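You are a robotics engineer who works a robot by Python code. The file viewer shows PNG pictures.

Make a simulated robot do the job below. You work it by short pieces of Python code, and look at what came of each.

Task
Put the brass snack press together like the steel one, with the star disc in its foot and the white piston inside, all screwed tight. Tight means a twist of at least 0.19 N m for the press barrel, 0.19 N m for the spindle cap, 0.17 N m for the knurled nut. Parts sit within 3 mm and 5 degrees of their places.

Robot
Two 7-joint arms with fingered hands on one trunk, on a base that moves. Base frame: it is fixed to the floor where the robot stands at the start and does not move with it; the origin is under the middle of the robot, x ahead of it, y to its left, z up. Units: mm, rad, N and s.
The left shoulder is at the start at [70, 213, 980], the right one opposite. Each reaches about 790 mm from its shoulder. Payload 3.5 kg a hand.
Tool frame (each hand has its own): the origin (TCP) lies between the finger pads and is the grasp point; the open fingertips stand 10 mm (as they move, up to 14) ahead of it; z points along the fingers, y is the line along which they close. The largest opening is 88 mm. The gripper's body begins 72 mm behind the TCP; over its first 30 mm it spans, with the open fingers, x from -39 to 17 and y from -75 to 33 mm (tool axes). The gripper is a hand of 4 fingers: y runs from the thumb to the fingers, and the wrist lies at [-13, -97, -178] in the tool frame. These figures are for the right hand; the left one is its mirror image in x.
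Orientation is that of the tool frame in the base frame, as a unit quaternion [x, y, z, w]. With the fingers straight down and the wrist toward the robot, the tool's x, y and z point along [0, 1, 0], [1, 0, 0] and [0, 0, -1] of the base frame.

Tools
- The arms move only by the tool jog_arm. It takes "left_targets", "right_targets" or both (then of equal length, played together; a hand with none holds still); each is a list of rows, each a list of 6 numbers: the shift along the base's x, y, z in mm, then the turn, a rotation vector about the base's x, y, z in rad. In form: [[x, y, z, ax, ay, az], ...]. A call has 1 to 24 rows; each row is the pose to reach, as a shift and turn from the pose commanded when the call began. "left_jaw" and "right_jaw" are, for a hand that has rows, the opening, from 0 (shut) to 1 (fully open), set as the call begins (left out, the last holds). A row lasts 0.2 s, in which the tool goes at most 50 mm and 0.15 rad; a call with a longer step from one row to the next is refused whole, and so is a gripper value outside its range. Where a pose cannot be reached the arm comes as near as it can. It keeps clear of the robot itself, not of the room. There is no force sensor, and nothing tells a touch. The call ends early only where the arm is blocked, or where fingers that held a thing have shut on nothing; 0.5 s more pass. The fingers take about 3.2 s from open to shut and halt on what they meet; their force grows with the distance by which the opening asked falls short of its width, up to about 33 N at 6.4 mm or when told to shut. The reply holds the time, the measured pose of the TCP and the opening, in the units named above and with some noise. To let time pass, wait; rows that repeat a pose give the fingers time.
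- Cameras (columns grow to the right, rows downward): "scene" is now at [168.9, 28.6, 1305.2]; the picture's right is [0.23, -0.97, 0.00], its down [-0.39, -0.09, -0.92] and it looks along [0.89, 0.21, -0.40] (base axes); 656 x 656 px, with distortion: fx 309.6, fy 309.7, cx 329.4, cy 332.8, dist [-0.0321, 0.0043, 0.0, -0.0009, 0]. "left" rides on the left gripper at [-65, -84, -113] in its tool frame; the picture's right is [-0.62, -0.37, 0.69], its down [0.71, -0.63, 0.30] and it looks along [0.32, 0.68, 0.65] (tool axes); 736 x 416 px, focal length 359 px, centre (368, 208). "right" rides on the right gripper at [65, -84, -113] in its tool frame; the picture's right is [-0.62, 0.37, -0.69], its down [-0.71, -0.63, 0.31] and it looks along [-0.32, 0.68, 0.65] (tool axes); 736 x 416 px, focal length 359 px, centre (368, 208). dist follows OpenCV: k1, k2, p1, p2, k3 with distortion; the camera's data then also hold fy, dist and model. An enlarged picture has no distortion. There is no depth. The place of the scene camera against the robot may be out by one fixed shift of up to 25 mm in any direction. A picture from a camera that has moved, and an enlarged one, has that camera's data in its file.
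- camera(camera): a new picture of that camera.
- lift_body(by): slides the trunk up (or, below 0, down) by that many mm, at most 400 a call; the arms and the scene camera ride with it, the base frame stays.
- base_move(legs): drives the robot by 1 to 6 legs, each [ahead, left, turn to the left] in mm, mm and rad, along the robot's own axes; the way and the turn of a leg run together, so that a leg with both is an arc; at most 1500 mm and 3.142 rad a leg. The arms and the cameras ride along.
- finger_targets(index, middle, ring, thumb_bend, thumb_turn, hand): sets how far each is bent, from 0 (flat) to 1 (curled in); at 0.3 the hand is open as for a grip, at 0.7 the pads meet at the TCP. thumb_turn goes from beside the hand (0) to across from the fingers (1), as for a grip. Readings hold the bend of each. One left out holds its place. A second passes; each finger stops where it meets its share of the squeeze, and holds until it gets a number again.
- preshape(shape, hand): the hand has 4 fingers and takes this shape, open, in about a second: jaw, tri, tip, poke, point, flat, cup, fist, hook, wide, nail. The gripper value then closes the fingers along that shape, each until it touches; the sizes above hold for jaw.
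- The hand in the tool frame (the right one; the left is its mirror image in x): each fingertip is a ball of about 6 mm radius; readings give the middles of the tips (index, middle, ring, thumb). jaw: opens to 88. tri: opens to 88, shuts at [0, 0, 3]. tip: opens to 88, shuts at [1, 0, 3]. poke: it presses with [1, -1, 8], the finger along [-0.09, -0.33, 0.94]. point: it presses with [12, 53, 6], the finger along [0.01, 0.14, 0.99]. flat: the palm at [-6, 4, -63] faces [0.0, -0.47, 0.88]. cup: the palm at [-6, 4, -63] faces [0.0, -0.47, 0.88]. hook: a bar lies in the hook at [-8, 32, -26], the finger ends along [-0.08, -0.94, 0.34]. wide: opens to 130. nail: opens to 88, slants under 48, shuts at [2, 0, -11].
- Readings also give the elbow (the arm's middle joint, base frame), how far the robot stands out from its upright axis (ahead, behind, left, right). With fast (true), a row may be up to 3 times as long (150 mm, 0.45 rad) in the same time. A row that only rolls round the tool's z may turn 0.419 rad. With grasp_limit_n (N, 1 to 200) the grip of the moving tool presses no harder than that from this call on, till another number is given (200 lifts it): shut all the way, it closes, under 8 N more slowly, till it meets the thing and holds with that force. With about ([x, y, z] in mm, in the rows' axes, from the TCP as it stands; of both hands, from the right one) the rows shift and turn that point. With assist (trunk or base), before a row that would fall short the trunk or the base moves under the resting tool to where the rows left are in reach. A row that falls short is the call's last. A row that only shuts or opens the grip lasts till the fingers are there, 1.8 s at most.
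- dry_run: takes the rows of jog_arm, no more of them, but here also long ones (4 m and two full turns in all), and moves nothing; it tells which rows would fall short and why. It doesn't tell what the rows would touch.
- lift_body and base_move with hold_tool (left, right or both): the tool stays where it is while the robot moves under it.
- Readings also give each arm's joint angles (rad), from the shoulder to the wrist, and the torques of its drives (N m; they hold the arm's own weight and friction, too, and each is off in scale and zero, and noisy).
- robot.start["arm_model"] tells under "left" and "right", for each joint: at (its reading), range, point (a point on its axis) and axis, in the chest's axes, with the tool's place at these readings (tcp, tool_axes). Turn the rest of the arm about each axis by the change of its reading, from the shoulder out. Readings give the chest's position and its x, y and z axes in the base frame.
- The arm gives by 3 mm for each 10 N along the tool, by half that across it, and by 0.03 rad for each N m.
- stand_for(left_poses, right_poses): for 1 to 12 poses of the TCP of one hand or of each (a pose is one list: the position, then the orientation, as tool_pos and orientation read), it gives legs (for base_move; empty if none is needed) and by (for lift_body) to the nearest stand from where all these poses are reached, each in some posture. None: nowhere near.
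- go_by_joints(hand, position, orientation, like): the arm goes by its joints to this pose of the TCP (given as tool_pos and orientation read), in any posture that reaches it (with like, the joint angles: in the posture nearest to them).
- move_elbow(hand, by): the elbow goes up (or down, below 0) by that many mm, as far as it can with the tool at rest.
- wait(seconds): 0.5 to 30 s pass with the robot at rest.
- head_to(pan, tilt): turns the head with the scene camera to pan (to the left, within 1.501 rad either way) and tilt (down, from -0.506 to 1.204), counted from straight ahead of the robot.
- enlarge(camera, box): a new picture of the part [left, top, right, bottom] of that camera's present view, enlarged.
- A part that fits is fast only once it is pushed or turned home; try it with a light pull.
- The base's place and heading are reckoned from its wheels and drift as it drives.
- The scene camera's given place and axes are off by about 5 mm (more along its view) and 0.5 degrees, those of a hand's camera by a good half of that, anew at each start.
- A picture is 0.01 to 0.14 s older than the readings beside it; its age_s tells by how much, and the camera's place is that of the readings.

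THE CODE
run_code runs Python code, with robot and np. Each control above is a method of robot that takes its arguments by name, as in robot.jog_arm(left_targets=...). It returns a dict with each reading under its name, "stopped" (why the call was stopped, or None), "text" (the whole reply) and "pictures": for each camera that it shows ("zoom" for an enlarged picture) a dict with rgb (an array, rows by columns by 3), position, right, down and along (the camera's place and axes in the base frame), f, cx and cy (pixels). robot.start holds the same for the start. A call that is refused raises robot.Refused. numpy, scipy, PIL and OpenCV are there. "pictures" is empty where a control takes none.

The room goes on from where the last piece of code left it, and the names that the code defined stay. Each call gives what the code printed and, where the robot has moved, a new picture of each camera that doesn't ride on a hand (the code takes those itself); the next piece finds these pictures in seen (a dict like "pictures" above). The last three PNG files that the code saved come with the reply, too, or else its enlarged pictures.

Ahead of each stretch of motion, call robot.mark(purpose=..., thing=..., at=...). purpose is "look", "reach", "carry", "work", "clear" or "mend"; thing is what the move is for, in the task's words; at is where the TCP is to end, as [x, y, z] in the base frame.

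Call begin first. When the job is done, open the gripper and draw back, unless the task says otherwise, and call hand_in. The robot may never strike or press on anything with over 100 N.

Request:
begin()

```text
The code runs in /workdir/runs/start0.
time: 0.0
left_tool_pos: [443.5, 346.1, 1082.2]
left_orientation: [0.707, 0.707, -0.001, 0.001]
left_grip_width: 87.6
left_shape: jaw
left_bend: [0.3, 0.3, 0.3, 0.3, 0.97]
left_fingertips: [[-6.2, 49.5, 1.0], [8.2, 50.5, 3.1], [23.1, 50.3, 0.2], [0.0, -50.5, 1.3]]
left_joint angles: [2.965, -0.175, -0.946, 1.679, -1.025, -0.681, 0.112]
left_joint torques: [6.06, -1.89, -0.87, -5.95, 0.02, 0.41, 0.0]
left_elbow: [141.7, 184.7, 1267.8]
right_tool_pos: [550.7, 26.0, 1078.9]
right_orientation: [0.707, 0.707, -0.002, 0.0]
right_grip_width: 87.9
right_shape: jaw
right_bend: [0.3, 0.3, 0.3, 0.3, 0.97]
right_fingertips: [[4.6, 49.0, 1.5], [-9.2, 50.3, 3.1], [-23.2, 50.4, -0.1], [0.3, -50.4, 1.4]]
right_joint angles: [2.56, -0.244, 0.944, 0.82, 1.26, -0.719, -0.499]
right_joint torques: [11.07, 5.19, 0.01, -3.73, -0.42, 0.41, 0.1]
right_elbow: [236.7, -118.7, 1204.6]
trunk travel left (down, up): [-543.0, 297.0]
robot x, y, heading: [0.4, -1.4, -0.003]
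stands out: [615.0, 265.0, 405.0, 276.0]
chest position: [3.0, 0.4, 978.5]
chest axes: [[1.0, 0.0, -0.0026], [0.0, 1.0, -0.0011], [0.0026, 0.0011, 1.0]]
head pan, tilt: [0.23, 0.41]
at 0 s; pictures: scene
```

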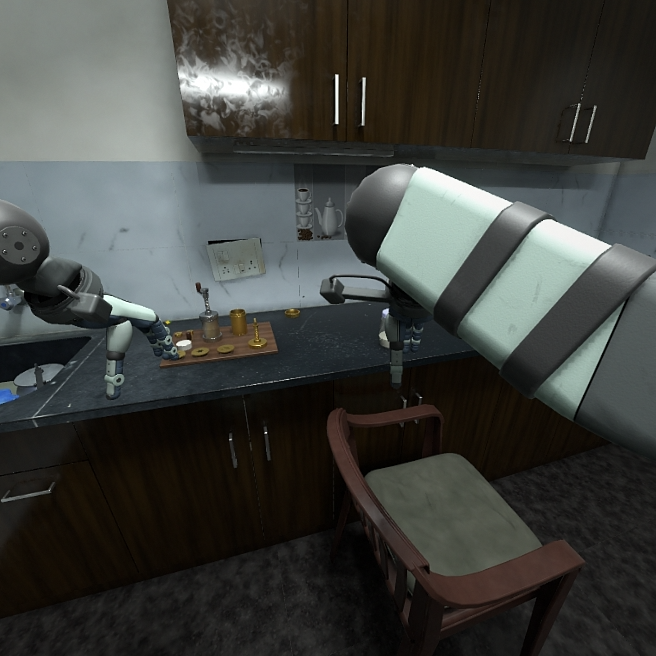

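```python
r=robot.enlarge(camera="scene", box=[150,265,310,385])
print(r['text'])
z=r['pictures']['zoom']
print({k:v for k,v in z.items() if k!='rgb'}, z['rgb'].shape)
print(robot.start.keys())
print(robot.start['arm_model'])
print({k:v for k,v in robot.start['pictures']['scene'].items() if k!='rgb'})
```

```text
4.05 times; it has an f, cx and cy of its own
{'position': array([ 168.9,   28.6, 1305.2]), 'right': array([ 2.281e-01, -9.736e-01,  5.000e-04]), 'down': array([-0.3914, -0.0922, -0.9156]), 'along': array([ 0.8915,  0.2087, -0.4021]), 'f': 1254.9, 'cx': 734.7, 'cy': 359.9, 'age_s': 0.027} (656, 656, 3)
dict_keys(['stopped', 'text', 'time', 'left_tool_pos', 'left_orientation', 'left_grip_width', 'left_shape', 'left_bend', 'left_fingertips', 'left_joint angles', 'left_joint torques', 'left_elbow', 'right_tool_pos', 'right_orientation', 'right_grip_width', 'right_shape', 'right_bend', 'right_fingertips', 'right_joint angles', 'right_joint torques', 'right_elbow', 'trunk travel left (down, up)', 'robot x, y, heading', 'stands out', 'chest position', 'chest axes', 'head pan, tilt', 'pictures', 'arm_model'])
{'left': {'at': [2.96462, -0.17453, -0.94614, 1.67848, -1.02521, -0.67998, 0.1117], 'range': [[-1.15192, 2.96706], [-0.40143, 2.56563], [-2.56563, 2.56563], [0.03491, 2.51327], [-1.46608, 1.46608], [-2.00713, 2.00713], [-3.00197, 3.00197]], 'point': [[67.4, 144.3, 0.5], [67.4, 211.8, 0.6], [82.6, 196.3, 86.4], [135.2, 183.3, 287.8], [270.2, 360.9, 301.1], [340.2, 355.8, 283.7], [373.5, 355.9, 240.0]], 'axis': [[0.0, -1.0, -0.0011], [-0.9848, -0.0002, 0.1735], [-0.1708, 0.1748, -0.9697], [-0.7812, 0.5757, 0.2414], [0.2344, -0.0879, 0.9682], [-0.0891, -0.9937, -0.0687], [-0.6053, -0.0008, 0.796]], 'slides': [False, False, False, False, False, False, False], 'tcp':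 [437.9, 343.4, 106.3], 'tool_axes': [[0.0004, 1.0, 0.0013], [1.0, -0.0004, 0.0044], [0.0044, 0.0013, -1.0]]}, 'right': {'at': [2.5597, -0.244, 0.94492, 0.82013, 1.26048, -0.71942, -0.49882], 'range': [[-1.15192, 2.96706], [-0.40143, 2.56563], [-2.56563, 2.56563], [0.03491, 2.51327], [-1.46608, 1.46608], [-2.00713, 2.00713], [-3.00197, 3.00197]], 'point': [[67.4, -146.5, 0.2], [67.4, -214.0, 0.1], [114.5, -192.7, 72.0], [235.3, -120.2, 225.8], [381.3, 33.3, 297.0], [447.5, 10.5, 279.0], [480.8, 10.5, 235.2]], 'axis': [[0.0, -1.0, -0.0011], [0.8369, 0.0006, -0.5474], [0.5312, 0.2406, 0.8124], [-0.7557, 0.568, 0.3259], [-0.1272, 0.3609, -0.9239], [-0.381, -0.8778, -0.2904], [0.605, 0.0008, -0.7962]], 'slides': [False, False, False, False, False, False, False], 'tcp': [545.1, 23.3, 101.5], 'tool_axes': [[0.0001, 1.0, 0.0011], [1.0, -0.0001, 0.0041], [0.0041, 0.0011, -1.0]]}}
{'position': array([ 168.9,   28.6, 1305.2]), 'right': array([ 2.281e-01, -9.736e-01,  5.000e-04]), 'down': array([-0.3914, -0.0922, -0.9156]), 'along': array([ 0.8915,  0.2087, -0.4021]), 'f': 309.6, 'cx': 329.4, 'cy': 332.8, 'fy': 309.7, 'dist': array([-0.0321,  0.0043,  0.    , -0.0009,  0.    ]), 'model': 'radial', 'age_s': 0.027}
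at 0 s; pictures: 002_zoom.png
```

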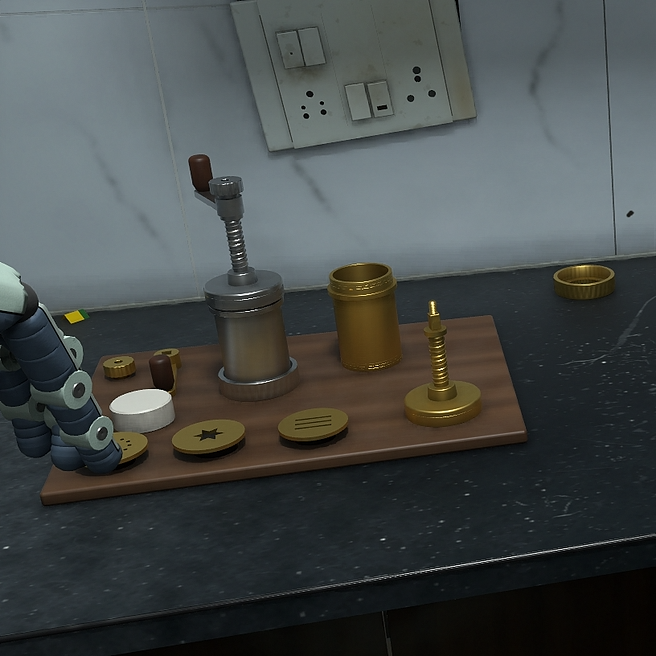

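```python
from PIL import Image
import cv2, pickle
def save(p,name):
    Image.fromarray(p['rgb'].astype(np.uint8)).save(name)
P={}
P['s0']=robot.start['pictures']['scene']
P['z0']=z
for n,b in [('a',[155,275,235,375]),('b',[215,295,305,365])]:
    P['z0'+n]=robot.enlarge(camera="scene", box=b)['pictures']['zoom']
    save(P['z0'+n],f'z0{n}.png')
l=robot.camera(camera='left')['pictures']['left']; rr=robot.camera(camera='right')['pictures']['right']
P['l0']=l;P['r0']=rr
Image.fromarray(np.vstack([l['rgb'],rr['rgb']])).save('hands.png')
print({k:v for k,v in l.items() if k!='rgb'})
print({k:v for k,v in rr.items() if k!='rgb'})
```

```text
{'position': array([ 359.9,  280.5, 1195.7]), 'right': array([-0.3684, -0.621 , -0.6919]), 'down': array([-0.6315,  0.7134, -0.3039]), 'along': array([ 0.6824,  0.3248, -0.6549]), 'f': 358.6, 'cx': 368.0, 'cy': 208.0, 'age_s': 0.033}
{'position': array([ 467.2,   93.3, 1189.7]), 'right': array([ 0.3702, -0.6195,  0.6923]), 'down': array([-0.6317, -0.7143, -0.3014]), 'along': array([ 0.6811, -0.3257, -0.6557]), 'f': 358.6, 'cx': 368.0, 'cy': 208.0, 'age_s': 0.048}
at 0 s; pictures: z0a.png, z0b.png, hands.png
```

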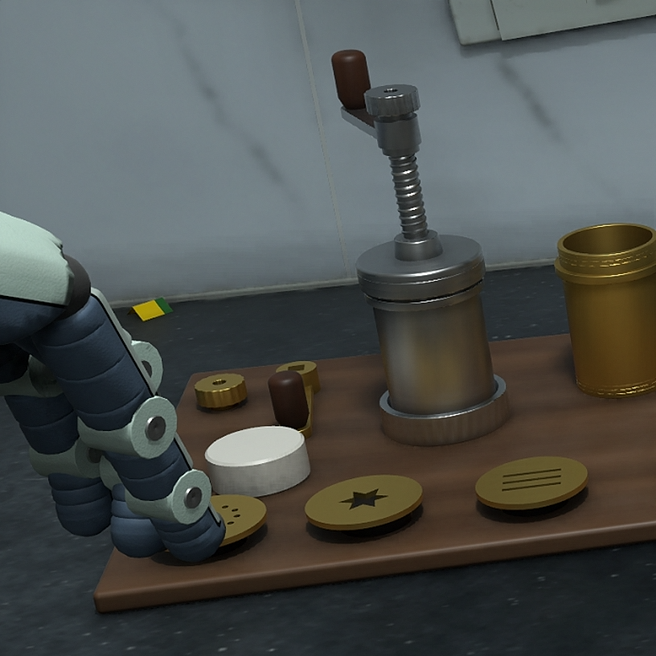

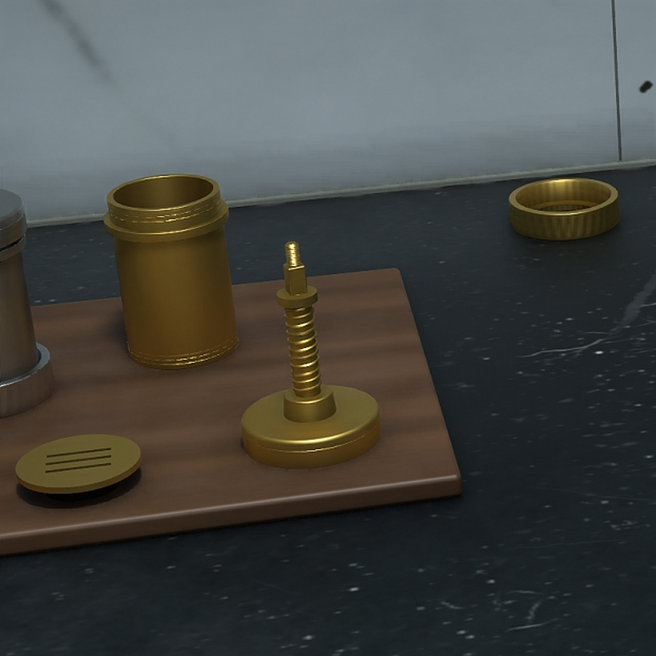

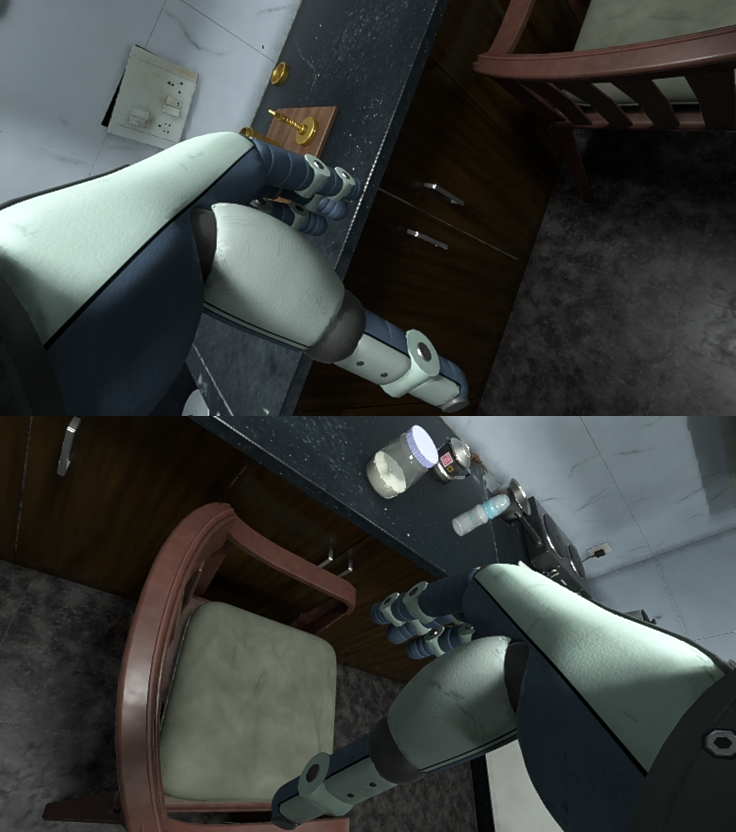

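```python
from scipy.spatial.transform import Rotation as Rot
def ray(p,u,v):
    x=(u-p['cx'])/p['f']; y=(v-p['cy'])/p.get('fy',p['f'])
    if 'dist' in p and p['dist'] is not None:
        K=np.array([[p['f'],0,p['cx']],[0,p.get('fy',p['f']),p['cy']],[0,0,1]])
        x,y=cv2.undistortPoints(np.array([[[u,v]]],float),K,np.array(p['dist'],float))[0,0]
    d=np.array(p['along'])+x*np.array(p['right'])+y*np.array(p['down'])
    return np.array(p['position'],float),d/np.linalg.norm(d)
def onz(p,u,v,zz):
    o,d=ray(p,u,v); return o+d*(zz-o[2])/d[2]
def tri(obs):
    A=np.zeros((3,3));b=np.zeros(3);rs=[]
    for p,u,v in obs:
        o,d=ray(p,u,v);M=np.eye(3)-np.outer(d,d);A+=M;b+=M@o;rs.append((o,M))
    X=np.linalg.solve(A,b)
    return X,[round(float(np.linalg.norm(M@(X-o))),1) for o,M in rs]
def proj(p,X):
    X=np.atleast_2d(X)-np.array(p['position'])
    zc=X@np.array(p['along']);x=X@np.array(p['right'])/zc;y=X@np.array(p['down'])/zc
    if 'dist' in p and p['dist'] is not None:
        k1,k2,p1,p2,k3=p['dist'];r2=x*x+y*y;s=1+k1*r2+k2*r2*r2+k3*r2**3
        x,y=x*s+2*p1*x*y+p2*(r2+2*x*x),y*s+p1*(r2+2*y*y)+2*p2*x*y
    return np.c_[p['cx']+p['f']*x,p['cy']+p.get('fy',p['f'])*y]
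np.set_printoptions(precision=2,suppress=True,linewidth=150)
print('ring',tri([(P['z0'],584,275),(l,278,72)]))
print('spindle top',tri([(P['z0'],433,300),(l,270,112)]))
print('board corner near right',tri([(P['z0'],527,433),(l,335,106)]))
s=P['s0']
for zz in (800,820,850):
  print(zz)
  for n,uv in dict(e1=(0,432),e2=(240,387),e3=(470,350),w1=(100,332),w2=(330,305)).items(): print(n,onz(s,*uv,zz))
  for n,uv in dict(b1=(41,493),b2=(527,433),b3=(492,316),b4=(102,357),ring=(584,290)).items(): print(n,onz(z,*uv,zz))
print('floor')
for uv in [(0,615),(260,548),(335,530),(540,462),(335,580),(535,655)]: print(uv,onz(s,*uv,0))
print('chair')
print(tri([(s,335,410),(rr,222,505-416),(l,478,62)]))
print(tri([(s,438,408),(rr,352,592-416)]))
```

```text
ring (array([1454.13,  507.49,  807.54]), [6.3, 6.3])
spindle top (array([1098.7 ,  515.66,  906.41]), [8.4, 8.4])
board corner near right (array([1051.89,  417.74,  813.51]), [6.7, 6.7])
800
e1 [534.78 921.8  800.  ]
e2 [847.97 454.33 800.  ]
e3 [1254.9  -241.35  800.  ]
w1 [1079.34 1217.04  800.  ]
w2 [1633.04  368.28  800.  ]
b1 [901.07 774.15 800.  ]
b2 [1090.48  432.82  800.  ]
b3 [1344.09  574.82  800.  ]
b4 [1150.18  911.91  800.  ]
ring [1443.42  504.44  800.  ]
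820
e1 [520.3  886.44 820.  ]
e2 [821.09 437.48 820.  ]
e3 [1211.91 -230.66  820.  ]
w1 [1043.29 1169.99  820.  ]
w2 [1575.08  354.83  820.  ]
b1 [872.09 744.63 820.  ]
b2 [1053.99  416.82  820.  ]
b3 [1297.57  553.2   820.  ]
b4 [1111.33  876.94  820.  ]
ring [1392.97  485.61  820.  ]
850
e1 [498.57 833.4  850.  ]
e2 [780.77 412.2  850.  ]
e3 [1147.42 -214.63  850.  ]
w1 [ 989.23 1099.42  850.  ]
w2 [1488.14  334.66  850.  ]
b1 [828.61 700.36 850.  ]
b2 [999.27 392.82 850.  ]
b3 [1227.78  520.76  850.  ]
b4 [1053.06  824.49  850.  ]
ring [1317.28  457.35  850.  ]
floor
(0, 615) [ 437.35 1259.71    0.  ]
(260, 548) [869.91 482.71   0.  ]
(335, 530) [1014.89  200.91    0.  ]
(540, 462) [1625.02 -807.87    0.  ]
(335, 580) [825.54 159.53   0.  ]
(535, 655) [ 752.61 -502.57    0.  ]
chair
(array([869.93, 181.09, 741.08]), [8.7, 4.8, 4.6])
(array([1097.38, -124.64,  628.21]), [18.8, 18.8])
at 0 s; pictures: none, as the robot has not moved
```

```python
robot.mark(purpose="look", thing="floor in front of the counter", at=[443,346,1082])
r=robot.head_to(pan=0.55, tilt=0.95)
print(r['text'])
print(r['pictures'].keys())
```

```text
time: 1.4
left_tool_pos: [443.4, 346.2, 1082.3]
left_orientation: [0.707, 0.707, -0.001, 0.001]
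left_grip_width: 87.6
left_shape: jaw
left_bend: [0.3, 0.3, 0.3, 0.3, 0.97]
left_fingertips: [[-6.2, 49.5, 1.0], [8.2, 50.5, 3.1], [23.1, 50.3, 0.2], [0.0, -50.5, 1.3]]
left_joint angles: [2.965, -0.173, -0.946, 1.677, -1.026, -0.682, 0.113]
left_joint torques: [6.1, -2.11, -0.84, -6.08, 0.02, 0.42, 0.0]
left_elbow: [137.4, 183.9, 1267.1]
right_tool_pos: [551.0, 25.9, 1078.8]
right_orientation: [0.707, 0.707, -0.002, 0.0]
right_grip_width: 87.8
right_shape: jaw
right_bend: [0.3, 0.3, 0.3, 0.3, 0.97]
right_fingertips: [[4.6, 49.0, 1.5], [-9.2, 50.3, 3.1], [-23.2, 50.4, -0.1], [0.3, -50.4, 1.4]]
right_joint angles: [2.559, -0.248, 0.939, 0.815, 1.26, -0.724, -0.501]
right_joint torques: [11.19, 5.46, 0.01, -3.7, -0.39, 0.4, 0.11]
right_elbow: [242.3, -119.2, 1203.8]
trunk travel left (down, up): [-543.0, 297.0]
robot x, y, heading: [0.4, -1.4, -0.003]
stands out: [615.0, 265.0, 405.0, 276.0]
chest position: [2.9, 0.4, 978.5]
chest axes: [[1.0, 0.0, -0.0026], [0.0, 1.0, -0.0011], [0.0026, 0.0011, 1.0]]
head pan, tilt: [0.548, 0.949]
dict_keys([])
at 1 s; pictures: scene
```

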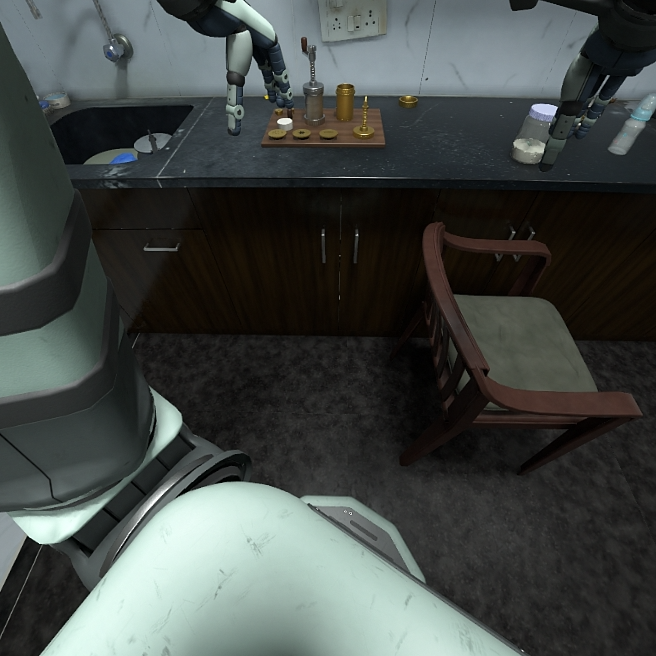

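```python
s1=seen['scene'];P['s1']=s1
print({k:v for k,v in s1.items() if k!='rgb'})
e=np.array([onz(s1,*uv,800) for uv in [(80,180),(330,179),(600,184)]]);print(e)
d=e[0]-e[2];th=np.arctan2(d[1],d[0])-np.pi/2;print(th)
N=np.array([np.cos(th),np.sin(th),0]);T=np.array([-np.sin(th),np.cos(th),0])
def nt(p):return np.array([p@N,p@T,p[2]])
print('edge',[nt(x) for x in e])
for n,uv,zz in [('leg1',(404,464),0),('leg2',(391,356),0),('leg3',(521,473),0),('kick',(300,335),0),('base',(352,497),250),('base2',(398,528),250),('base3',(425,578),250),('top',(430,226),741),('top2',(423,250),741),('top3',(485,395),741),('b1',(262,145),815),('b2',(385,145),815),('b3',(379,108),815),('ring',(408,103),805),('wall',(450,97),800)]:
    print(n,onz(s1,*uv,zz),nt(onz(s1,*uv,zz)))
P['z1']=robot.enlarge(camera='scene',box=[255,20,425,165])['pictures']['zoom']
print(robot.dry_run.__doc__, robot.stand_for.__doc__)
```

```text
{'position': array([ 129.4,   48. , 1247.8]), 'right': array([ 0.52, -0.85, -0.  ]), 'down': array([-0.7 , -0.42, -0.58]), 'along': array([ 0.49,  0.3 , -0.81]), 'f': 309.6, 'cx': 329.4, 'cy': 332.8, 'fy': 309.7, 'dist': array([-0.03,  0.  ,  0.  , -0.  ,  0.  ]), 'model': 'radial', 'age_s': 0.026}
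[[ 486.75 1097.22  800.  ]
 [ 849.24  485.9   800.  ]
 [1240.52 -170.28  800.  ]]
0.53650995260654
edge [array([979.19, 694.26, 800.  ]), array([978.28, -16.45, 800.  ]), array([ 979.19, -780.44,  800.  ])]
leg1 [510.09 -53.35   0.  ] [ 411.15 -306.58    0.  ]
leg2 [923.24 194.09   0.  ] [ 892.73 -305.09    0.  ]
leg3 [ 708.74 -450.34    0.  ] [ 378.97 -749.34    0.  ]
kick [799.7  627.76   0.  ] [1008.21  130.8     0.  ]
base [272.01  58.79 250.  ] [263.84 -88.51 250.  ]
base2 [270.05 -87.68 250.  ] [ 187.29 -213.39  250.  ]
base3 [ 204.13 -194.04  250.  ] [  76.27 -271.11  250.  ]
top [878.48 188.82 741.  ] [ 851.56 -286.73  741.  ]
top2 [775.26 168.8  741.  ] [ 752.61 -251.18  741.  ]
top3 [465.29 -69.99 741.  ] [ 364.14 -297.98  741.  ]
b1 [890.25 756.35 815.  ] [1151.77  195.04  815.  ]
b2 [1088.11  432.58  815.  ] [1156.34 -184.37  815.  ]
b3 [1352.59  581.23  815.  ] [1459.64 -191.8   815.  ]
ring [1488.82  521.3   805.  ] [1546.09 -312.94  805.  ]
wall [1662.66  408.56  800.  ] [1637.88 -498.7   800.  ]
None None
at 1 s; pictures: 009_zoom.png
```

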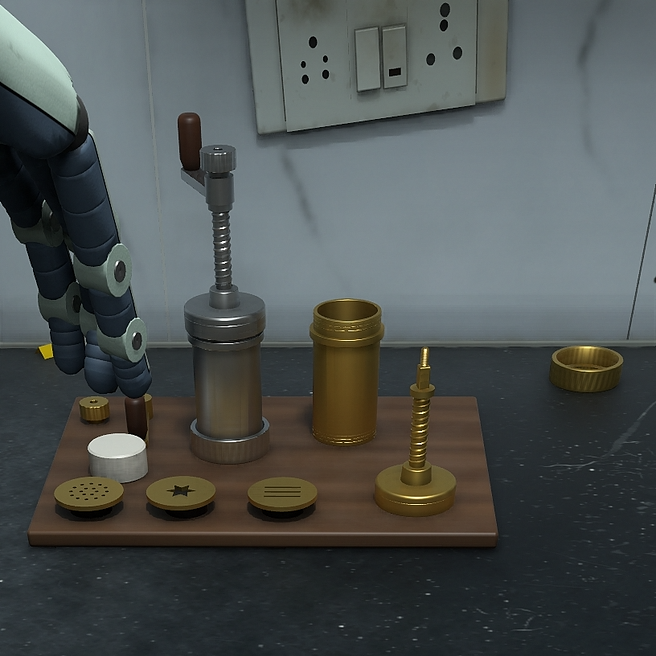

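```python
def onn(p,u,v,nn):
    o,d=ray(p,u,v); return o+d*(nn-o@N)/(d@N)
for nn in (1200,1280): print('cab',nt(onn(s,190,137,nn)),nt(onn(s,400,145,nn)))
print('cab back',nt(onn(s,205,154,1600)),nt(onn(s,300,157,1500)))
print(tri([(P['z1'],587,355),(P['z0'],584,275),(l,278,72)]), tri([(P['z1'],426,347),(P['z0'],433,299),(l,269,111)]),tri([(P['z1'],496,534),(P['z0'],527,433),(l,335,106)]))
print(tri([(P['z1'],496,534),(P['z0'],527,433)]),tri([(P['z1'],28,534),(P['z0'],41,493)]))
AM=robot.start['arm_model']
def fk(hand,q,allpts=False):
    m=AM[hand];R=np.eye(3);t=np.zeros(3);pts=[];axs=[]
    for i in range(7):
        p=np.array(m['point'][i]);a=np.array(m['axis'][i]);a=a/np.linalg.norm(a)
        pts.append(R@p+t);axs.append(R@a)
        Ri=Rot.from_rotvec(a*(q[i]-m['at'][i])).as_matrix()
        t=R@(p-Ri@p)+t;R=R@Ri
    tcp=R@np.array(m['tcp'])+t;Rt=R@np.array(m['tool_axes']).T
    return (tcp,Rt,np.array(pts),np.array(axs)) if allpts else (tcp,Rt)
for h in('left','right'):
    tcp,Rt,pts,axs=fk(h,np.zeros(7),True);print(h,tcp);print(Rt);print(np.c_[pts,axs])
Rdown=np.array([[0,1,0],[1,0,0],[0,0,-1.]]).T
def Rz(a):return Rot.from_rotvec([0,0,a]).as_matrix()
def Ry(a):return Rot.from_rotvec([0,a,0]).as_matrix()
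def Rx(a):return Rot.from_rotvec([a,0,0]).as_matrix()
def quat(R):return list(Rot.from_matrix(R).as_quat())
for x in (600,650,700,750,800):
    print(x,robot.stand_for(right_poses=[[x,-330,820]+quat(Rdown)])['text'])
```

```text
cab [1200.      6.35 1459.74] [1200.   -633.83 1466.22]
cab [1280.     11.58 1471.62] [1280.   -677.82 1478.6 ]
cab back [1600.    -13.14 1463.42] [1500.   -365.72 1452.09]
(array([1396.52,  490.91,  835.66]), [12.7, 4.6, 13.6]) (array([1058.63,  497.56,  930.16]), [10.0, 4.1, 13.2]) (array([1017.36,  406.25,  838.38]), [9.9, 5.1, 12.3])
(array([940.67, 370.55, 882.88]), [3.4, 3.4]) (array([815.36, 687.99, 859.35]), [0.9, 0.9])
left [  39.78  200.02 -788.84]
[[ 0.   0.8 -0.6]
 [ 1.   0.   0. ]
 [ 0.  -0.6 -0.8]]
[[  67.4   144.3     0.5     0.     -1.     -0.  ]
 [  67.4   211.8     0.55    1.     -0.      0.  ]
 [  67.55  211.86  -87.95   -0.     -0.      1.  ]
 [  39.2   212.11 -294.58   -0.      1.      0.  ]
 [  68.69  212.32 -516.11    1.      0.      0.  ]
 [  68.89  212.37 -588.42    0.     -1.     -0.  ]
 [  69.07  212.5  -643.36   -0.     -0.      1.  ]]
right [  39.72 -200.54 -789.31]
[[ 0.   0.8 -0.6]
 [ 1.   0.   0. ]
 [ 0.  -0.6 -0.8]]
[[  67.4  -146.5     0.2     0.     -1.     -0.  ]
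 [  67.39 -214.      0.15   -1.      0.     -0.  ]
 [  67.55 -213.92  -88.41    0.      0.     -1.  ]
 [  39.13 -213.69 -295.04    0.      1.      0.  ]
 [  68.66 -213.41 -516.57   -1.      0.     -0.  ]
 [  68.87 -213.36 -588.86   -0.     -1.     -0.  ]
 [  69.04 -213.34 -643.88    0.      0.     -1.  ]]
600 legs: []
by: 0.0
650 legs: [[75.0, 0.0, 0.0]]
by: 0.0
700 legs: [[75.0, 0.0, 0.0]]
by: 0.0
750 legs: [[150.0, 0.0, 0.0]]
by: 0.0
800 legs: [[150.0, 0.0, 0.0], [0.0, 0.0, 0.262]]
by: 0.0
at 1 s; pictures: scene
```

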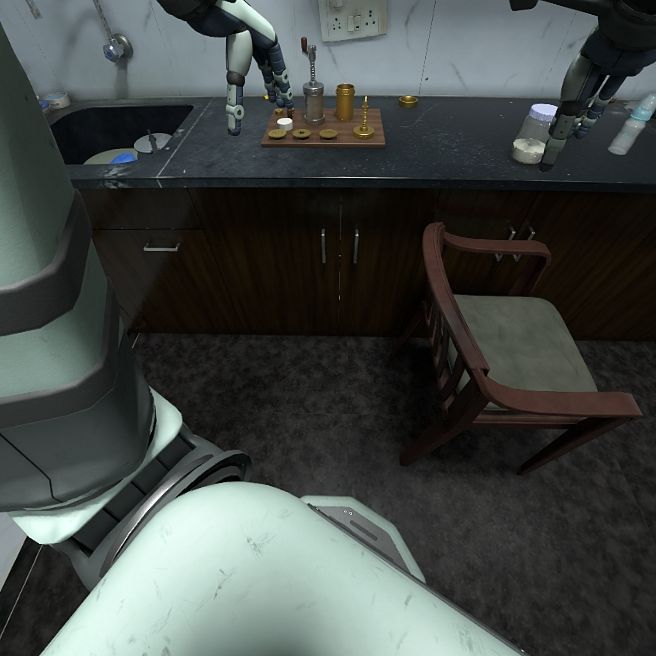

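```python
robot.mark(purpose="reach", thing="brass snack press parts on the counter", at=[850,580,1230])
r=robot.lift_body(by=150)
r=robot.base_move(legs=[[85,71,0.539],[380,0,0]])
print(r['stopped'])
r=robot.head_to(pan=0.0,tilt=0.80)
print(r['text'])
```

```text
None
time: 9.6
left_tool_pos: [575.7, 813.5, 1233.8]
left_orientation: [0.486, 0.874, -0.001, 0.001]
left_grip_width: 87.6
left_shape: jaw
left_bend: [0.3, 0.3, 0.3, 0.3, 0.97]
left_fingertips: [[-6.2, 49.5, 1.0], [8.2, 50.5, 3.1], [23.1, 50.3, 0.2], [0.0, -50.5, 1.3]]
left_joint angles: [2.964, -0.176, -0.949, 1.681, -1.028, -0.677, 0.112]
left_joint torques: [5.9, -1.71, -0.88, -6.34, 0.02, 0.4, 0.03]
left_elbow: [402.0, 515.3, 1416.6]
right_tool_pos: [835.8, 598.8, 1228.6]
right_orientation: [0.486, 0.874, -0.001, 0.0]
right_grip_width: 87.8
right_shape: jaw
right_bend: [0.3, 0.3, 0.3, 0.3, 0.97]
right_fingertips: [[4.6, 49.0, 1.5], [-9.2, 50.3, 3.1], [-23.2, 50.4, -0.1], [0.3, -50.4, 1.4]]
right_joint angles: [2.559, -0.248, 0.942, 0.815, 1.262, -0.723, -0.503]
right_joint torques: [10.91, 4.88, -0.11, -3.8, -0.45, 0.38, 0.1]
right_elbow: [647.5, 312.2, 1355.7]
trunk travel left (down, up): [-694.0, 146.0]
robot x, y, heading: [381.7, 285.4, 0.559]
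stands out: [615.0, 265.0, 405.0, 276.0]
chest position: [384.3, 287.9, 1130.9]
chest axes: [[0.8491, 0.5282, -0.0026], [-0.5282, 0.8491, -0.0012], [0.0016, 0.0023, 1.0]]
head pan, tilt: [0.0, 0.799]
at 10 s; pictures: scene
```

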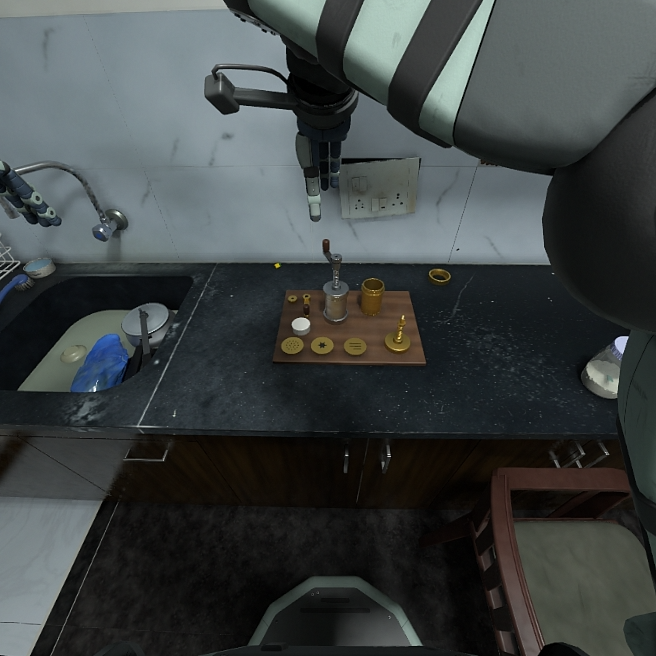

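```python
s2=seen['scene'];P['s2']=s2
print({k:v for k,v in s2.items() if k!='rgb'})
def zoom(cam,box,name=None):
    p=robot.enlarge(camera=cam,box=[int(b) for b in box])['pictures']['zoom']
    if name: P[name]=p
    return p
def cam(c,name=None):
    p=robot.camera(camera=c)['pictures'][c]
    if name: P[name]=p
    return p
def show(ps,name='o.png',ax=1):
    ims=[p['rgb'] if isinstance(p,dict) else p for p in ps]
    if ax==1:
        H=max(i.shape[0] for i in ims);ims=[np.pad(i,((0,H-i.shape[0]),(0,0),(0,0))) for i in ims]
    else:
        W=max(i.shape[1] for i in ims);ims=[np.pad(i,((0,0),(0,W-i.shape[1]),(0,0))) for i in ims]
    Image.fromarray(np.concatenate(ims,ax).astype(np.uint8)).save(name)
show([zoom('scene',[265,205,460,400],'z2')],'a.png')
show([cam('left','l2'),cam('right','r2')],'b.png',0)
show([zoom('scene',[268,260,377,369],'z2a'),zoom('scene',[345,260,454,369],'z2b')],'c.png')
```

```text
{'position': array([ 511.9,  367.9, 1412.9]), 'right': array([ 0.53, -0.85,  0.  ]), 'down': array([-0.61, -0.38, -0.7 ]), 'along': array([ 0.59,  0.37, -0.72]), 'f': 309.6, 'cx': 329.4, 'cy': 332.8, 'fy': 309.7, 'dist': array([-0.03,  0.  ,  0.  , -0.  ,  0.  ]), 'model': 'radial', 'age_s': 0.038}
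at 10 s; pictures: a.png, b.png, c.png
```

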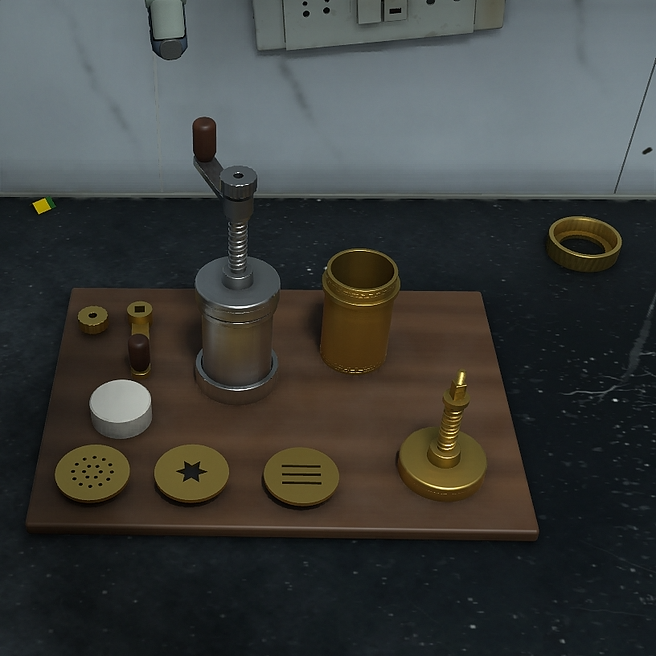

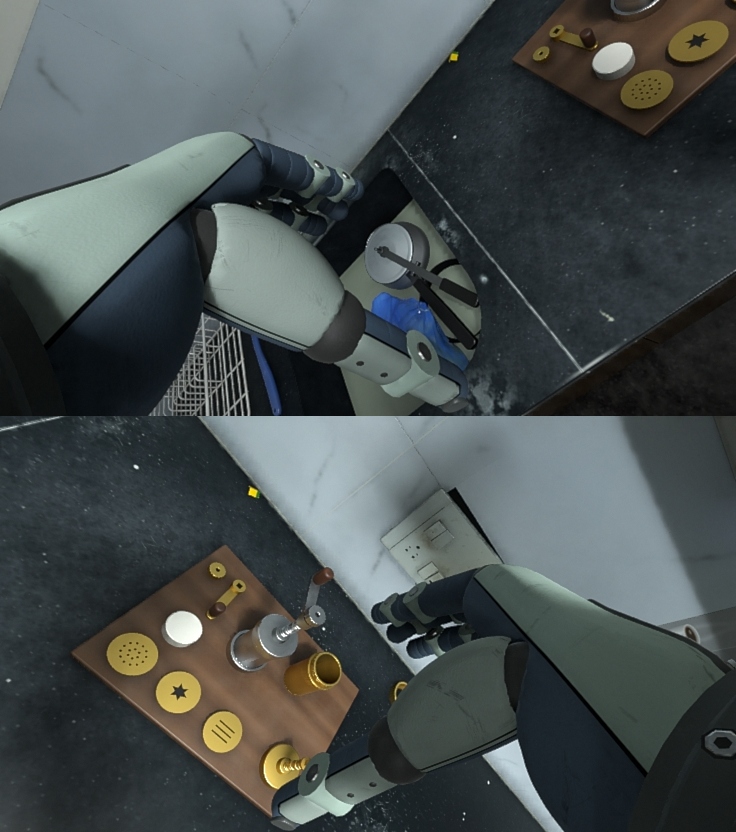

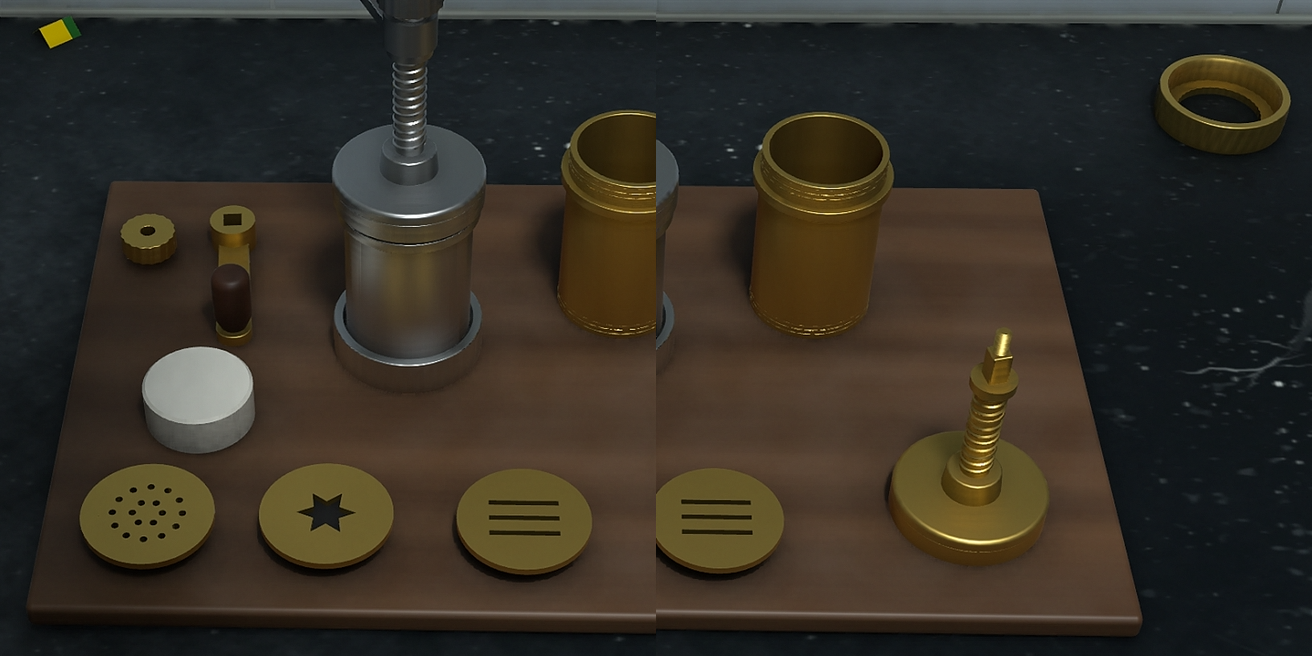

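```python
a=zoom('left',[500,0,736,140],'l2a');b=zoom('right',[60,120,280,330],'r2a');c=zoom('right',[210,140,420,400],'r2b')
print(a['rgb'].shape,b['rgb'].shape,c['rgb'].shape)
show([a],'a.png');show([b],'b.png');show([c],'c.png')
```

```text
(416, 736, 3) (416, 736, 3) (416, 736, 3)
at 10 s; pictures: a.png, b.png, c.png
```

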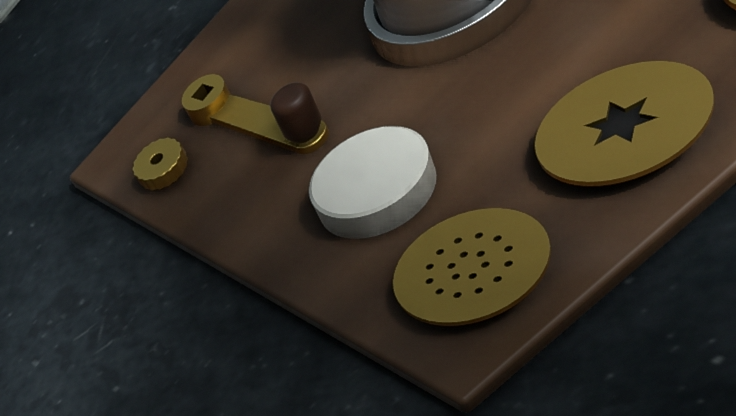

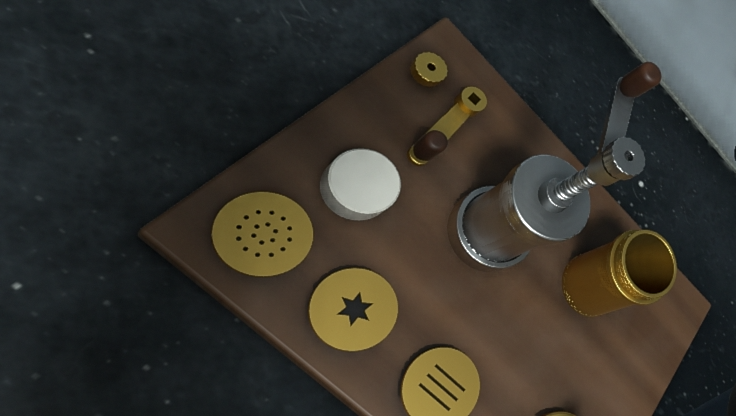

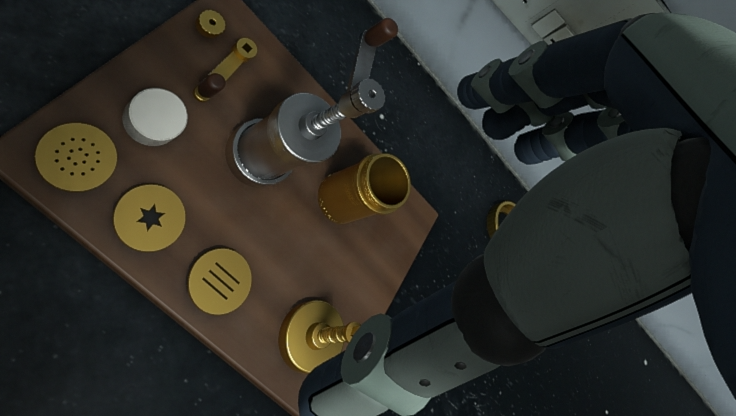

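```python
rx,ry,rh=r['robot x, y, heading']
def loc(p): return Rz(-rh)@(np.array(p)-np.array([rx,ry,0]))
F={'nut':[(156.3,158.3),(431.5,67),(148,230.7)],
'sq':[(203.3,92),(474,98.5),(232.5,219.5)],
'star':[(621,121),(355.5,308.5),(326.5,512)],
'holes':[(469,265),(264.5,233),(147,513)],
'piston':[(369,172),(364.5,181),(198.5,385)],
'cornerFL':[(71,179),(447,18),(110,182)],
'cornerNL':[(467,402),(140,232),(28,607)],
}
for k,v in F.items():
    X,e=tri([(a,*v[0]),(b,*v[1])]);X3,e3=tri([(a,*v[0]),(b,*v[1]),(P['z2a'],*v[2])])
    print(k,loc(X),e,loc(X3),e3, loc(onz(P['z2a'],*v[2],X[2])))
X,e=tri([(P['l2'],454,57.5),(P['r2'],253,492.5-416)]);print('yellow',loc(X),e)
print('edge',[loc(onz(s2,*uv,850)) for uv in [(140,427),(330,432),(600,434)]])
print('edge l',loc(onz(P['l2'],583,372,850)),loc(onz(P['l2'],736,265,850)),loc(tri([(P['l2'],583,372),(s2,138,426)])[0]))
print('handles',loc(tri([(s2,346,450),(s1,323,230)])[0]),loc(tri([(s2,345,472),(s1,324,263)])[0]))
print('kick',loc(onz(s2,330,506,0)),'base',loc(onz(s2,335,577,250)),loc(onz(s2,421,643,250)),loc(onz(s2,249,643,250)))
print('chair',loc(onz(s2,422,541,0)),loc(onz(s2,493,470,741)),loc(onz(s2,492,540,741)),loc(onz(s2,520,650,741)))
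for n,uv,zz in [('ring',(584,235),870),('barrel',(363,268),960),('cap',(443,455),880),('steel',(237,372),880),('bNR',(539,532),862),('bFR',(482,292),862),('wall',(400,197),850)]: print(n,loc(onz(P['z2'],*uv,zz)))
```

```text
nut [808.01 113.57 851.73] [0.8, 0.8] [809.76 109.17 857.85] [7.2, 6.9, 13.8] [833.22 102.41 851.73]
sq [814.14  75.45 853.16] [0.4, 0.4] [817.25  70.8  857.77] [7.1, 7.2, 14.1] [839.69  62.84 853.16]
star [634.49  29.19 853.07] [0.5, 0.5] [637.21  24.98 858.19] [7.2, 6.2, 13.2] [654.26  15.97 853.07]
holes [635.28  99.35 851.59] [0.4, 0.4] [636.74  95.54 859.17] [7.5, 5.2, 12.5] [655.18  88.63 851.59]
piston [699.23  83.66 859.37] [0.1, 0.1] [701.43  79.26 865.26] [7.4, 6.3, 13.6] [721.29  71.32 859.37]
cornerFL [868.   136.51 830.06] [0.4, 0.4] [865.64 132.77 841.22] [8.1, 6.1, 13.9] [897.73 128.52 830.06]
cornerNL [597.53 142.76 837.74] [0.6, 0.6] [598.2  138.96 848.68] [8.1, 4.2, 12.1] [617.79 133.9  837.74]
yellow [1008.64  182.33  822.45] [1.3, 1.3]
edge [array([440.9 , 372.84, 850.  ]), array([431.61,  -1.82, 850.  ]), array([ 421.11, -532.94,  850.  ])]
edge l [431.95 393.72 850.  ] [431.74 208.94 850.  ] [440.25 389.53 841.73]
handles [484.72 -49.56 644.52] [476.01 -51.22 516.14]
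kick [522.13  -4.73   0.  ] base [261.25 -18.12 250.  ] [ 114.3  -248.45  250.  ] [116.69 215.49 250.  ]
chair [ 394.2  -362.23    0.  ] [ 395.46 -350.78  741.  ] [ 267.63 -303.05  741.  ] [ 120.17 -295.73  741.  ]
ring [ 923.06 -333.    870.  ]
barrel [ 755.23 -107.83  960.  ]
cap [ 645.37 -161.19  880.  ]
steel [731.58 -17.76 880.  ]
bNR [ 590.72 -220.77  862.  ]
bFR [ 851.46 -229.71  862.  ]
wall [1014.65 -181.9   850.  ]
at 10 s; pictures: none, as the robot has not moved
```

```python
from scipy.optimize import least_squares
from scipy.ndimage import map_coordinates, gaussian_filter
Xs={k:tri([(a,*v[0]),(b,*v[1])])[0] for k,v in F.items()}
Xs['yellow']=tri([(P['l2'],454,57.5),(P['r2'],253,492.5-416)])[0]
uv={k:v[2] for k,v in F.items()};uv['yellow']=(56,34)
def shifted(p,d,w=np.zeros(3)):
    q=dict(p);q['position']=np.array(p['position'])+d;R=Rot.from_rotvec(w).as_matrix()
    for k in('right','down','along'):q[k]=R@np.array(p[k])
    return q
def res(x):
    q=shifted(P['z2a'],x[:3],x[3:]);return np.r_[np.concatenate([(proj(q,Xs[k])[0]-uv[k])/3 for k in Xs]),x[:3]/15,x[3:]/0.008]
o=least_squares(res,np.zeros(6));print(Rz(-rh)@o.x[:3],o.x[3:]*1000,o.fun)
def circ(c,rad,ang):return np.c_[c[0]+rad*np.cos(ang),c[1]+rad*np.sin(ang),np.full(len(ang),c[2])]
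zb=shifted(P['z2b'],o.x[:3],o.x[3:]);za=shifted(P['z2a'],o.x[:3],o.x[3:]);s2c=shifted(s2,o.x[:3],o.x[3:])
def dia(p,u1,v1,u2,v2,zz):
    A=onz(p,u1,v1,zz);B=onz(p,u2,v2,zz);return loc((A+B)/2),round(float(np.linalg.norm(A-B)),1)
def hgt(p,u,v,zz,u2,v2):
    A=onz(p,u,v,zz);o_,d=ray(p,u2,v2);t=(A-o_)[:2]@d[:2]/(d[:2]@d[:2]);return (o_+t*d)[2]
print('ring',dia(zb,1156-656,88,1290-656,95,842),'in',dia(zb,1164-656,88,1283-656,95,842),hgt(zb,1228-656,154,824,1231-656,127))
print('star',dia(za,259,513,394,513,852))
print('piston',dia(za,142,385,254,385,859),hgt(za,199,451,838,197,424))
print('nut',dia(za,121,232,176,232,851))
Xb,e=tri([(zb,826-656,152),(b,650,263)]);print('barrel top',loc(Xb),e,dia(zb,762-656,152,890-656,152,Xb[2]),dia(zb,769-656,152,884-656,152,Xb[2]),dia(zb,750-656,292,871-656,292,840))
Xt,e=tri([(shifted(P['z2'],o.x[:3],o.x[3:]),239,175),(b,629,156)]);print('steel top',loc(Xt),e)
print('cap',dia(zb,890-656,490,1050-656,490,852),hgt(zb,969-656,484,854,1005-656,331))
print('steel foot',dia(za,333,322,482,322,856))
print('edge',[loc(onz(s2c,*uv_,824)) for uv_ in [(140,427),(330,432),(600,434)]])
print('kick',loc(onz(s2c,330,506,0)),'base',loc(onz(s2c,335,577,250)),loc(onz(s2c,421,643,250)),loc(onz(s2c,249,643,250)))
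print('chair',loc(onz(s2c,422,541,0)),loc(onz(s2c,493,470,741)),loc(onz(s2c,492,540,741)),loc(onz(s2c,520,650,741)))
show([zoom('scene',[240,400,540,656])],'a.png')
show([zoom('scene',[415,255,465,295]),zoom('scene',[260,80,400,230])],'b.png')
```

```text
[ -4.28  13.67 -14.27] [-3.95  1.08  2.39] [-0.25 -0.43 -0.47 -0.28 -0.28 -0.16  0.11 -0.29 -0.71 -0.28  1.33  0.89  0.43  0.77 -0.16 -0.15 -0.73  0.62 -0.95 -0.49  0.13  0.3 ]
ring (array([ 932.31, -325.93,  842.  ]), 67.5) in (array([ 932.31, -326.19,  842.  ]), 59.8) 840.0222511938416
star (array([634.64,  28.88, 852.  ]), 53.0)
piston (array([699.1 ,  83.01, 859.  ]), 46.4) 854.0459140898245
nut (array([807.01, 112.98, 851.  ]), 25.1)
barrel top [773.12 -97.88 923.81] [0.3, 0.3] (array([773.42, -98.16, 923.81]), 53.8) (array([773.42, -98.37, 923.81]), 48.3) (array([ 779.58, -100.67,  840.  ]), 55.1)
steel top [ 741.97   -2.77 1025.9 ] [0.1, 0.1]
cap (array([ 647.17, -150.97,  852.  ]), 64.2) 937.2488806133524
steel foot (array([741.21,  -4.47, 856.  ]), 64.3)
edge [array([438.99, 392.1 , 824.  ]), array([430.98,  10.88, 824.  ]), array([ 422.3 , -531.99,  824.  ])]
kick [509.67   5.98   0.  ] base [252.23  -7.15 250.  ] [ 107.63 -235.18  250.  ] [108.93 223.16 250.  ]
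chair [ 384.21 -348.29    0.  ] [ 384.99 -331.03  741.  ] [ 259.76 -284.71  741.  ] [ 115.29 -278.06  741.  ]
at 10 s; pictures: a.png, b.png
```

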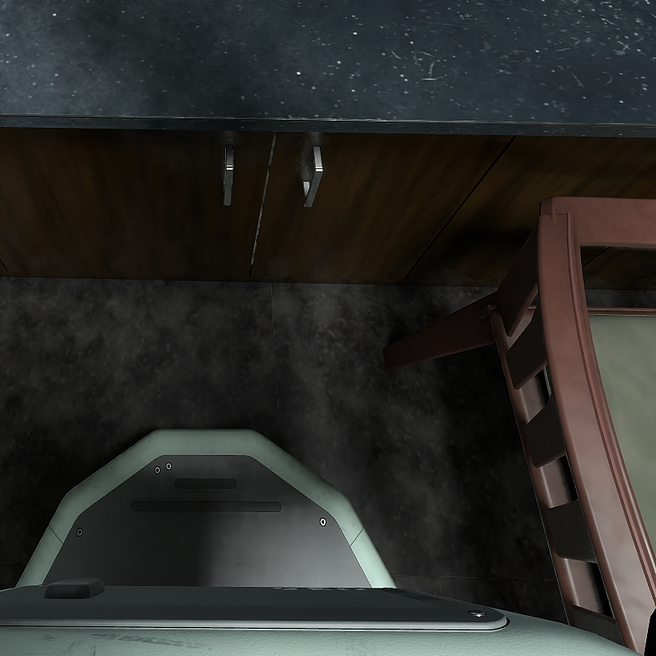

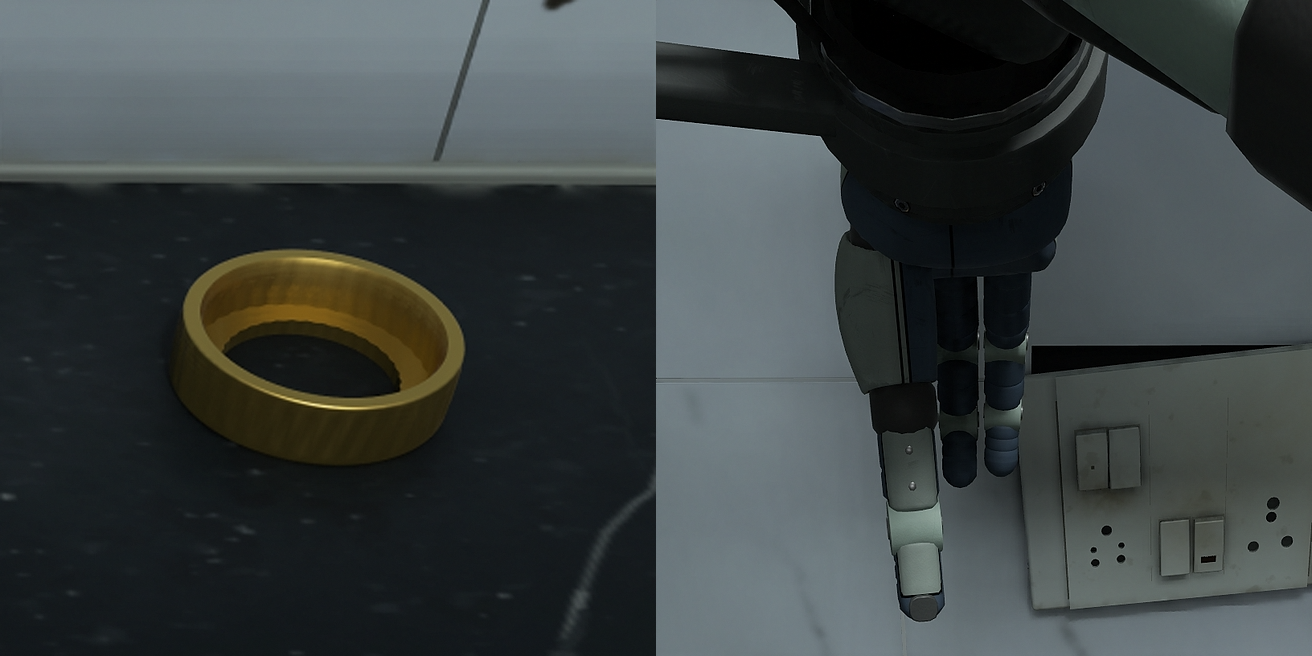

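```python
def rodr(a,t):
    K=np.array([[0,-a[2],a[1]],[a[2],0,-a[0]],[-a[1],a[0],0]]);return np.eye(3)+np.sin(t)*K+(1-np.cos(t))*K@K
AMn={h:dict(p=np.array(AM[h]['point']),a=np.array(AM[h]['axis'])/np.linalg.norm(AM[h]['axis'],axis=1)[:,None],at=np.array(AM[h]['at']),rg=np.array(AM[h]['range']),tcp=np.array(AM[h]['tcp']),R=Rot.from_matrix(np.array(AM[h]['tool_axes']).T).as_matrix()) for h in AM}
def fk(hand,q):
    m=AMn[hand];R=np.eye(3);t=np.zeros(3);pts=[];axs=[]
    for i in range(7):
        p=m['p'][i];a_=m['a'][i];pts.append(R@p+t);axs.append(R@a_)
        Ri=rodr(a_,q[i]-m['at'][i]);t=R@(p-Ri@p)+t;R=R@Ri
    return R@m['tcp']+t,R@m['R'],np.array(pts),np.array(axs)
def jac(hand,q):
    p,R,pts,axs=fk(hand,q);return np.vstack([np.cross(axs,p-pts).T,axs.T])
def ik(hand,p,R,q0,mar=0.08,it=60):
    q=np.array(q0,float);rg=AMn[hand]['rg']
    for i in range(it):
        pp,RR,pts,axs=fk(hand,q)
        e=np.r_[(p-pp)/300,Rot.from_matrix(R@RR.T).as_rotvec()]
        if np.linalg.norm(e)<1e-3: return q,True
        J=np.vstack([np.cross(axs,pp-pts).T/300,axs.T])
        w=np.ones(7)
        for k in range(2):
            Jw=J*w;dq=w*(Jw.T@np.linalg.solve(Jw@Jw.T+1e-3*np.eye(6),e))
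            bad=((q<=rg[:,0]+mar+1e-6)&(dq<0))|((q>=rg[:,1]-mar-1e-6)&(dq>0))
            if not bad.any():break
            w[bad]=0
        dq*=min(1,0.4/np.abs(dq).max());q=np.clip(q+dq,rg[:,0]+mar,rg[:,1]-mar)
    return q,False
qs=np.array([0.6,0.7,0,1.5,0,-0.5,0])
def yawrange(hand,p,y0=0):
    q0,ok=ik(hand,p,Rz(y0)@Rdown,qs,it=150)
    if not ok:return None
    out=[]
    for sg in(-1,1):
        q=q0;y=y0
        while abs(y-y0)<3.3:
            q2,ok=ik(hand,p,Rz(y+sg*0.1)@Rdown,q)
            if not ok or np.abs(q2-q).max()>0.5:break
            q=q2;y+=sg*0.1
        out.append(round(y,1))
    return out
for H in(1130,1200,1270):
  for site in[(380,-60),(380,-150),(450,-290)]:
    print(H,site,[yawrange('left',np.array([*site,zz-H]),-0.8) for zz in(900,1010)],[yawrange('right',np.array([*site,zz-H]),0.3) for zz in(900,1010)])
```

```text
1130 (380, -60) [[-3.2, 0.2], [-3.4, 0.5]] [[-1.7, 3.4], [-1.6, 3.6]]
1130 (380, -150) [[-2.7, -0.3], [-2.8, -0.2]] [None, None]
1130 (450, -290) [None, None] [[-3.0, 3.6], [-3.0, 3.6]]
1200 (380, -60) [[-3.1, -0.0], [-3.2, 0.3]] [[-1.2, 3.4], None]
1200 (380, -150) [[-2.6, -0.3], [-2.7, -0.3]] [[0.3, 3.3], None]
1200 (450, -290) [None, None] [[-3.0, 3.6], [-3.0, 3.6]]
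1270 (380, -60) [[-3.0, -0.0], [-3.1, 0.1]] [[-0.8, 3.3], [-1.5, 3.4]]
1270 (380, -150) [[-2.4, -0.2], [-2.6, -0.3]] [[-3.0, 3.3], None]
1270 (450, -290) [None, None] [[-3.0, 3.6], [-3.0, 3.5]]
at 10 s; pictures: none, as the robot has not moved
```

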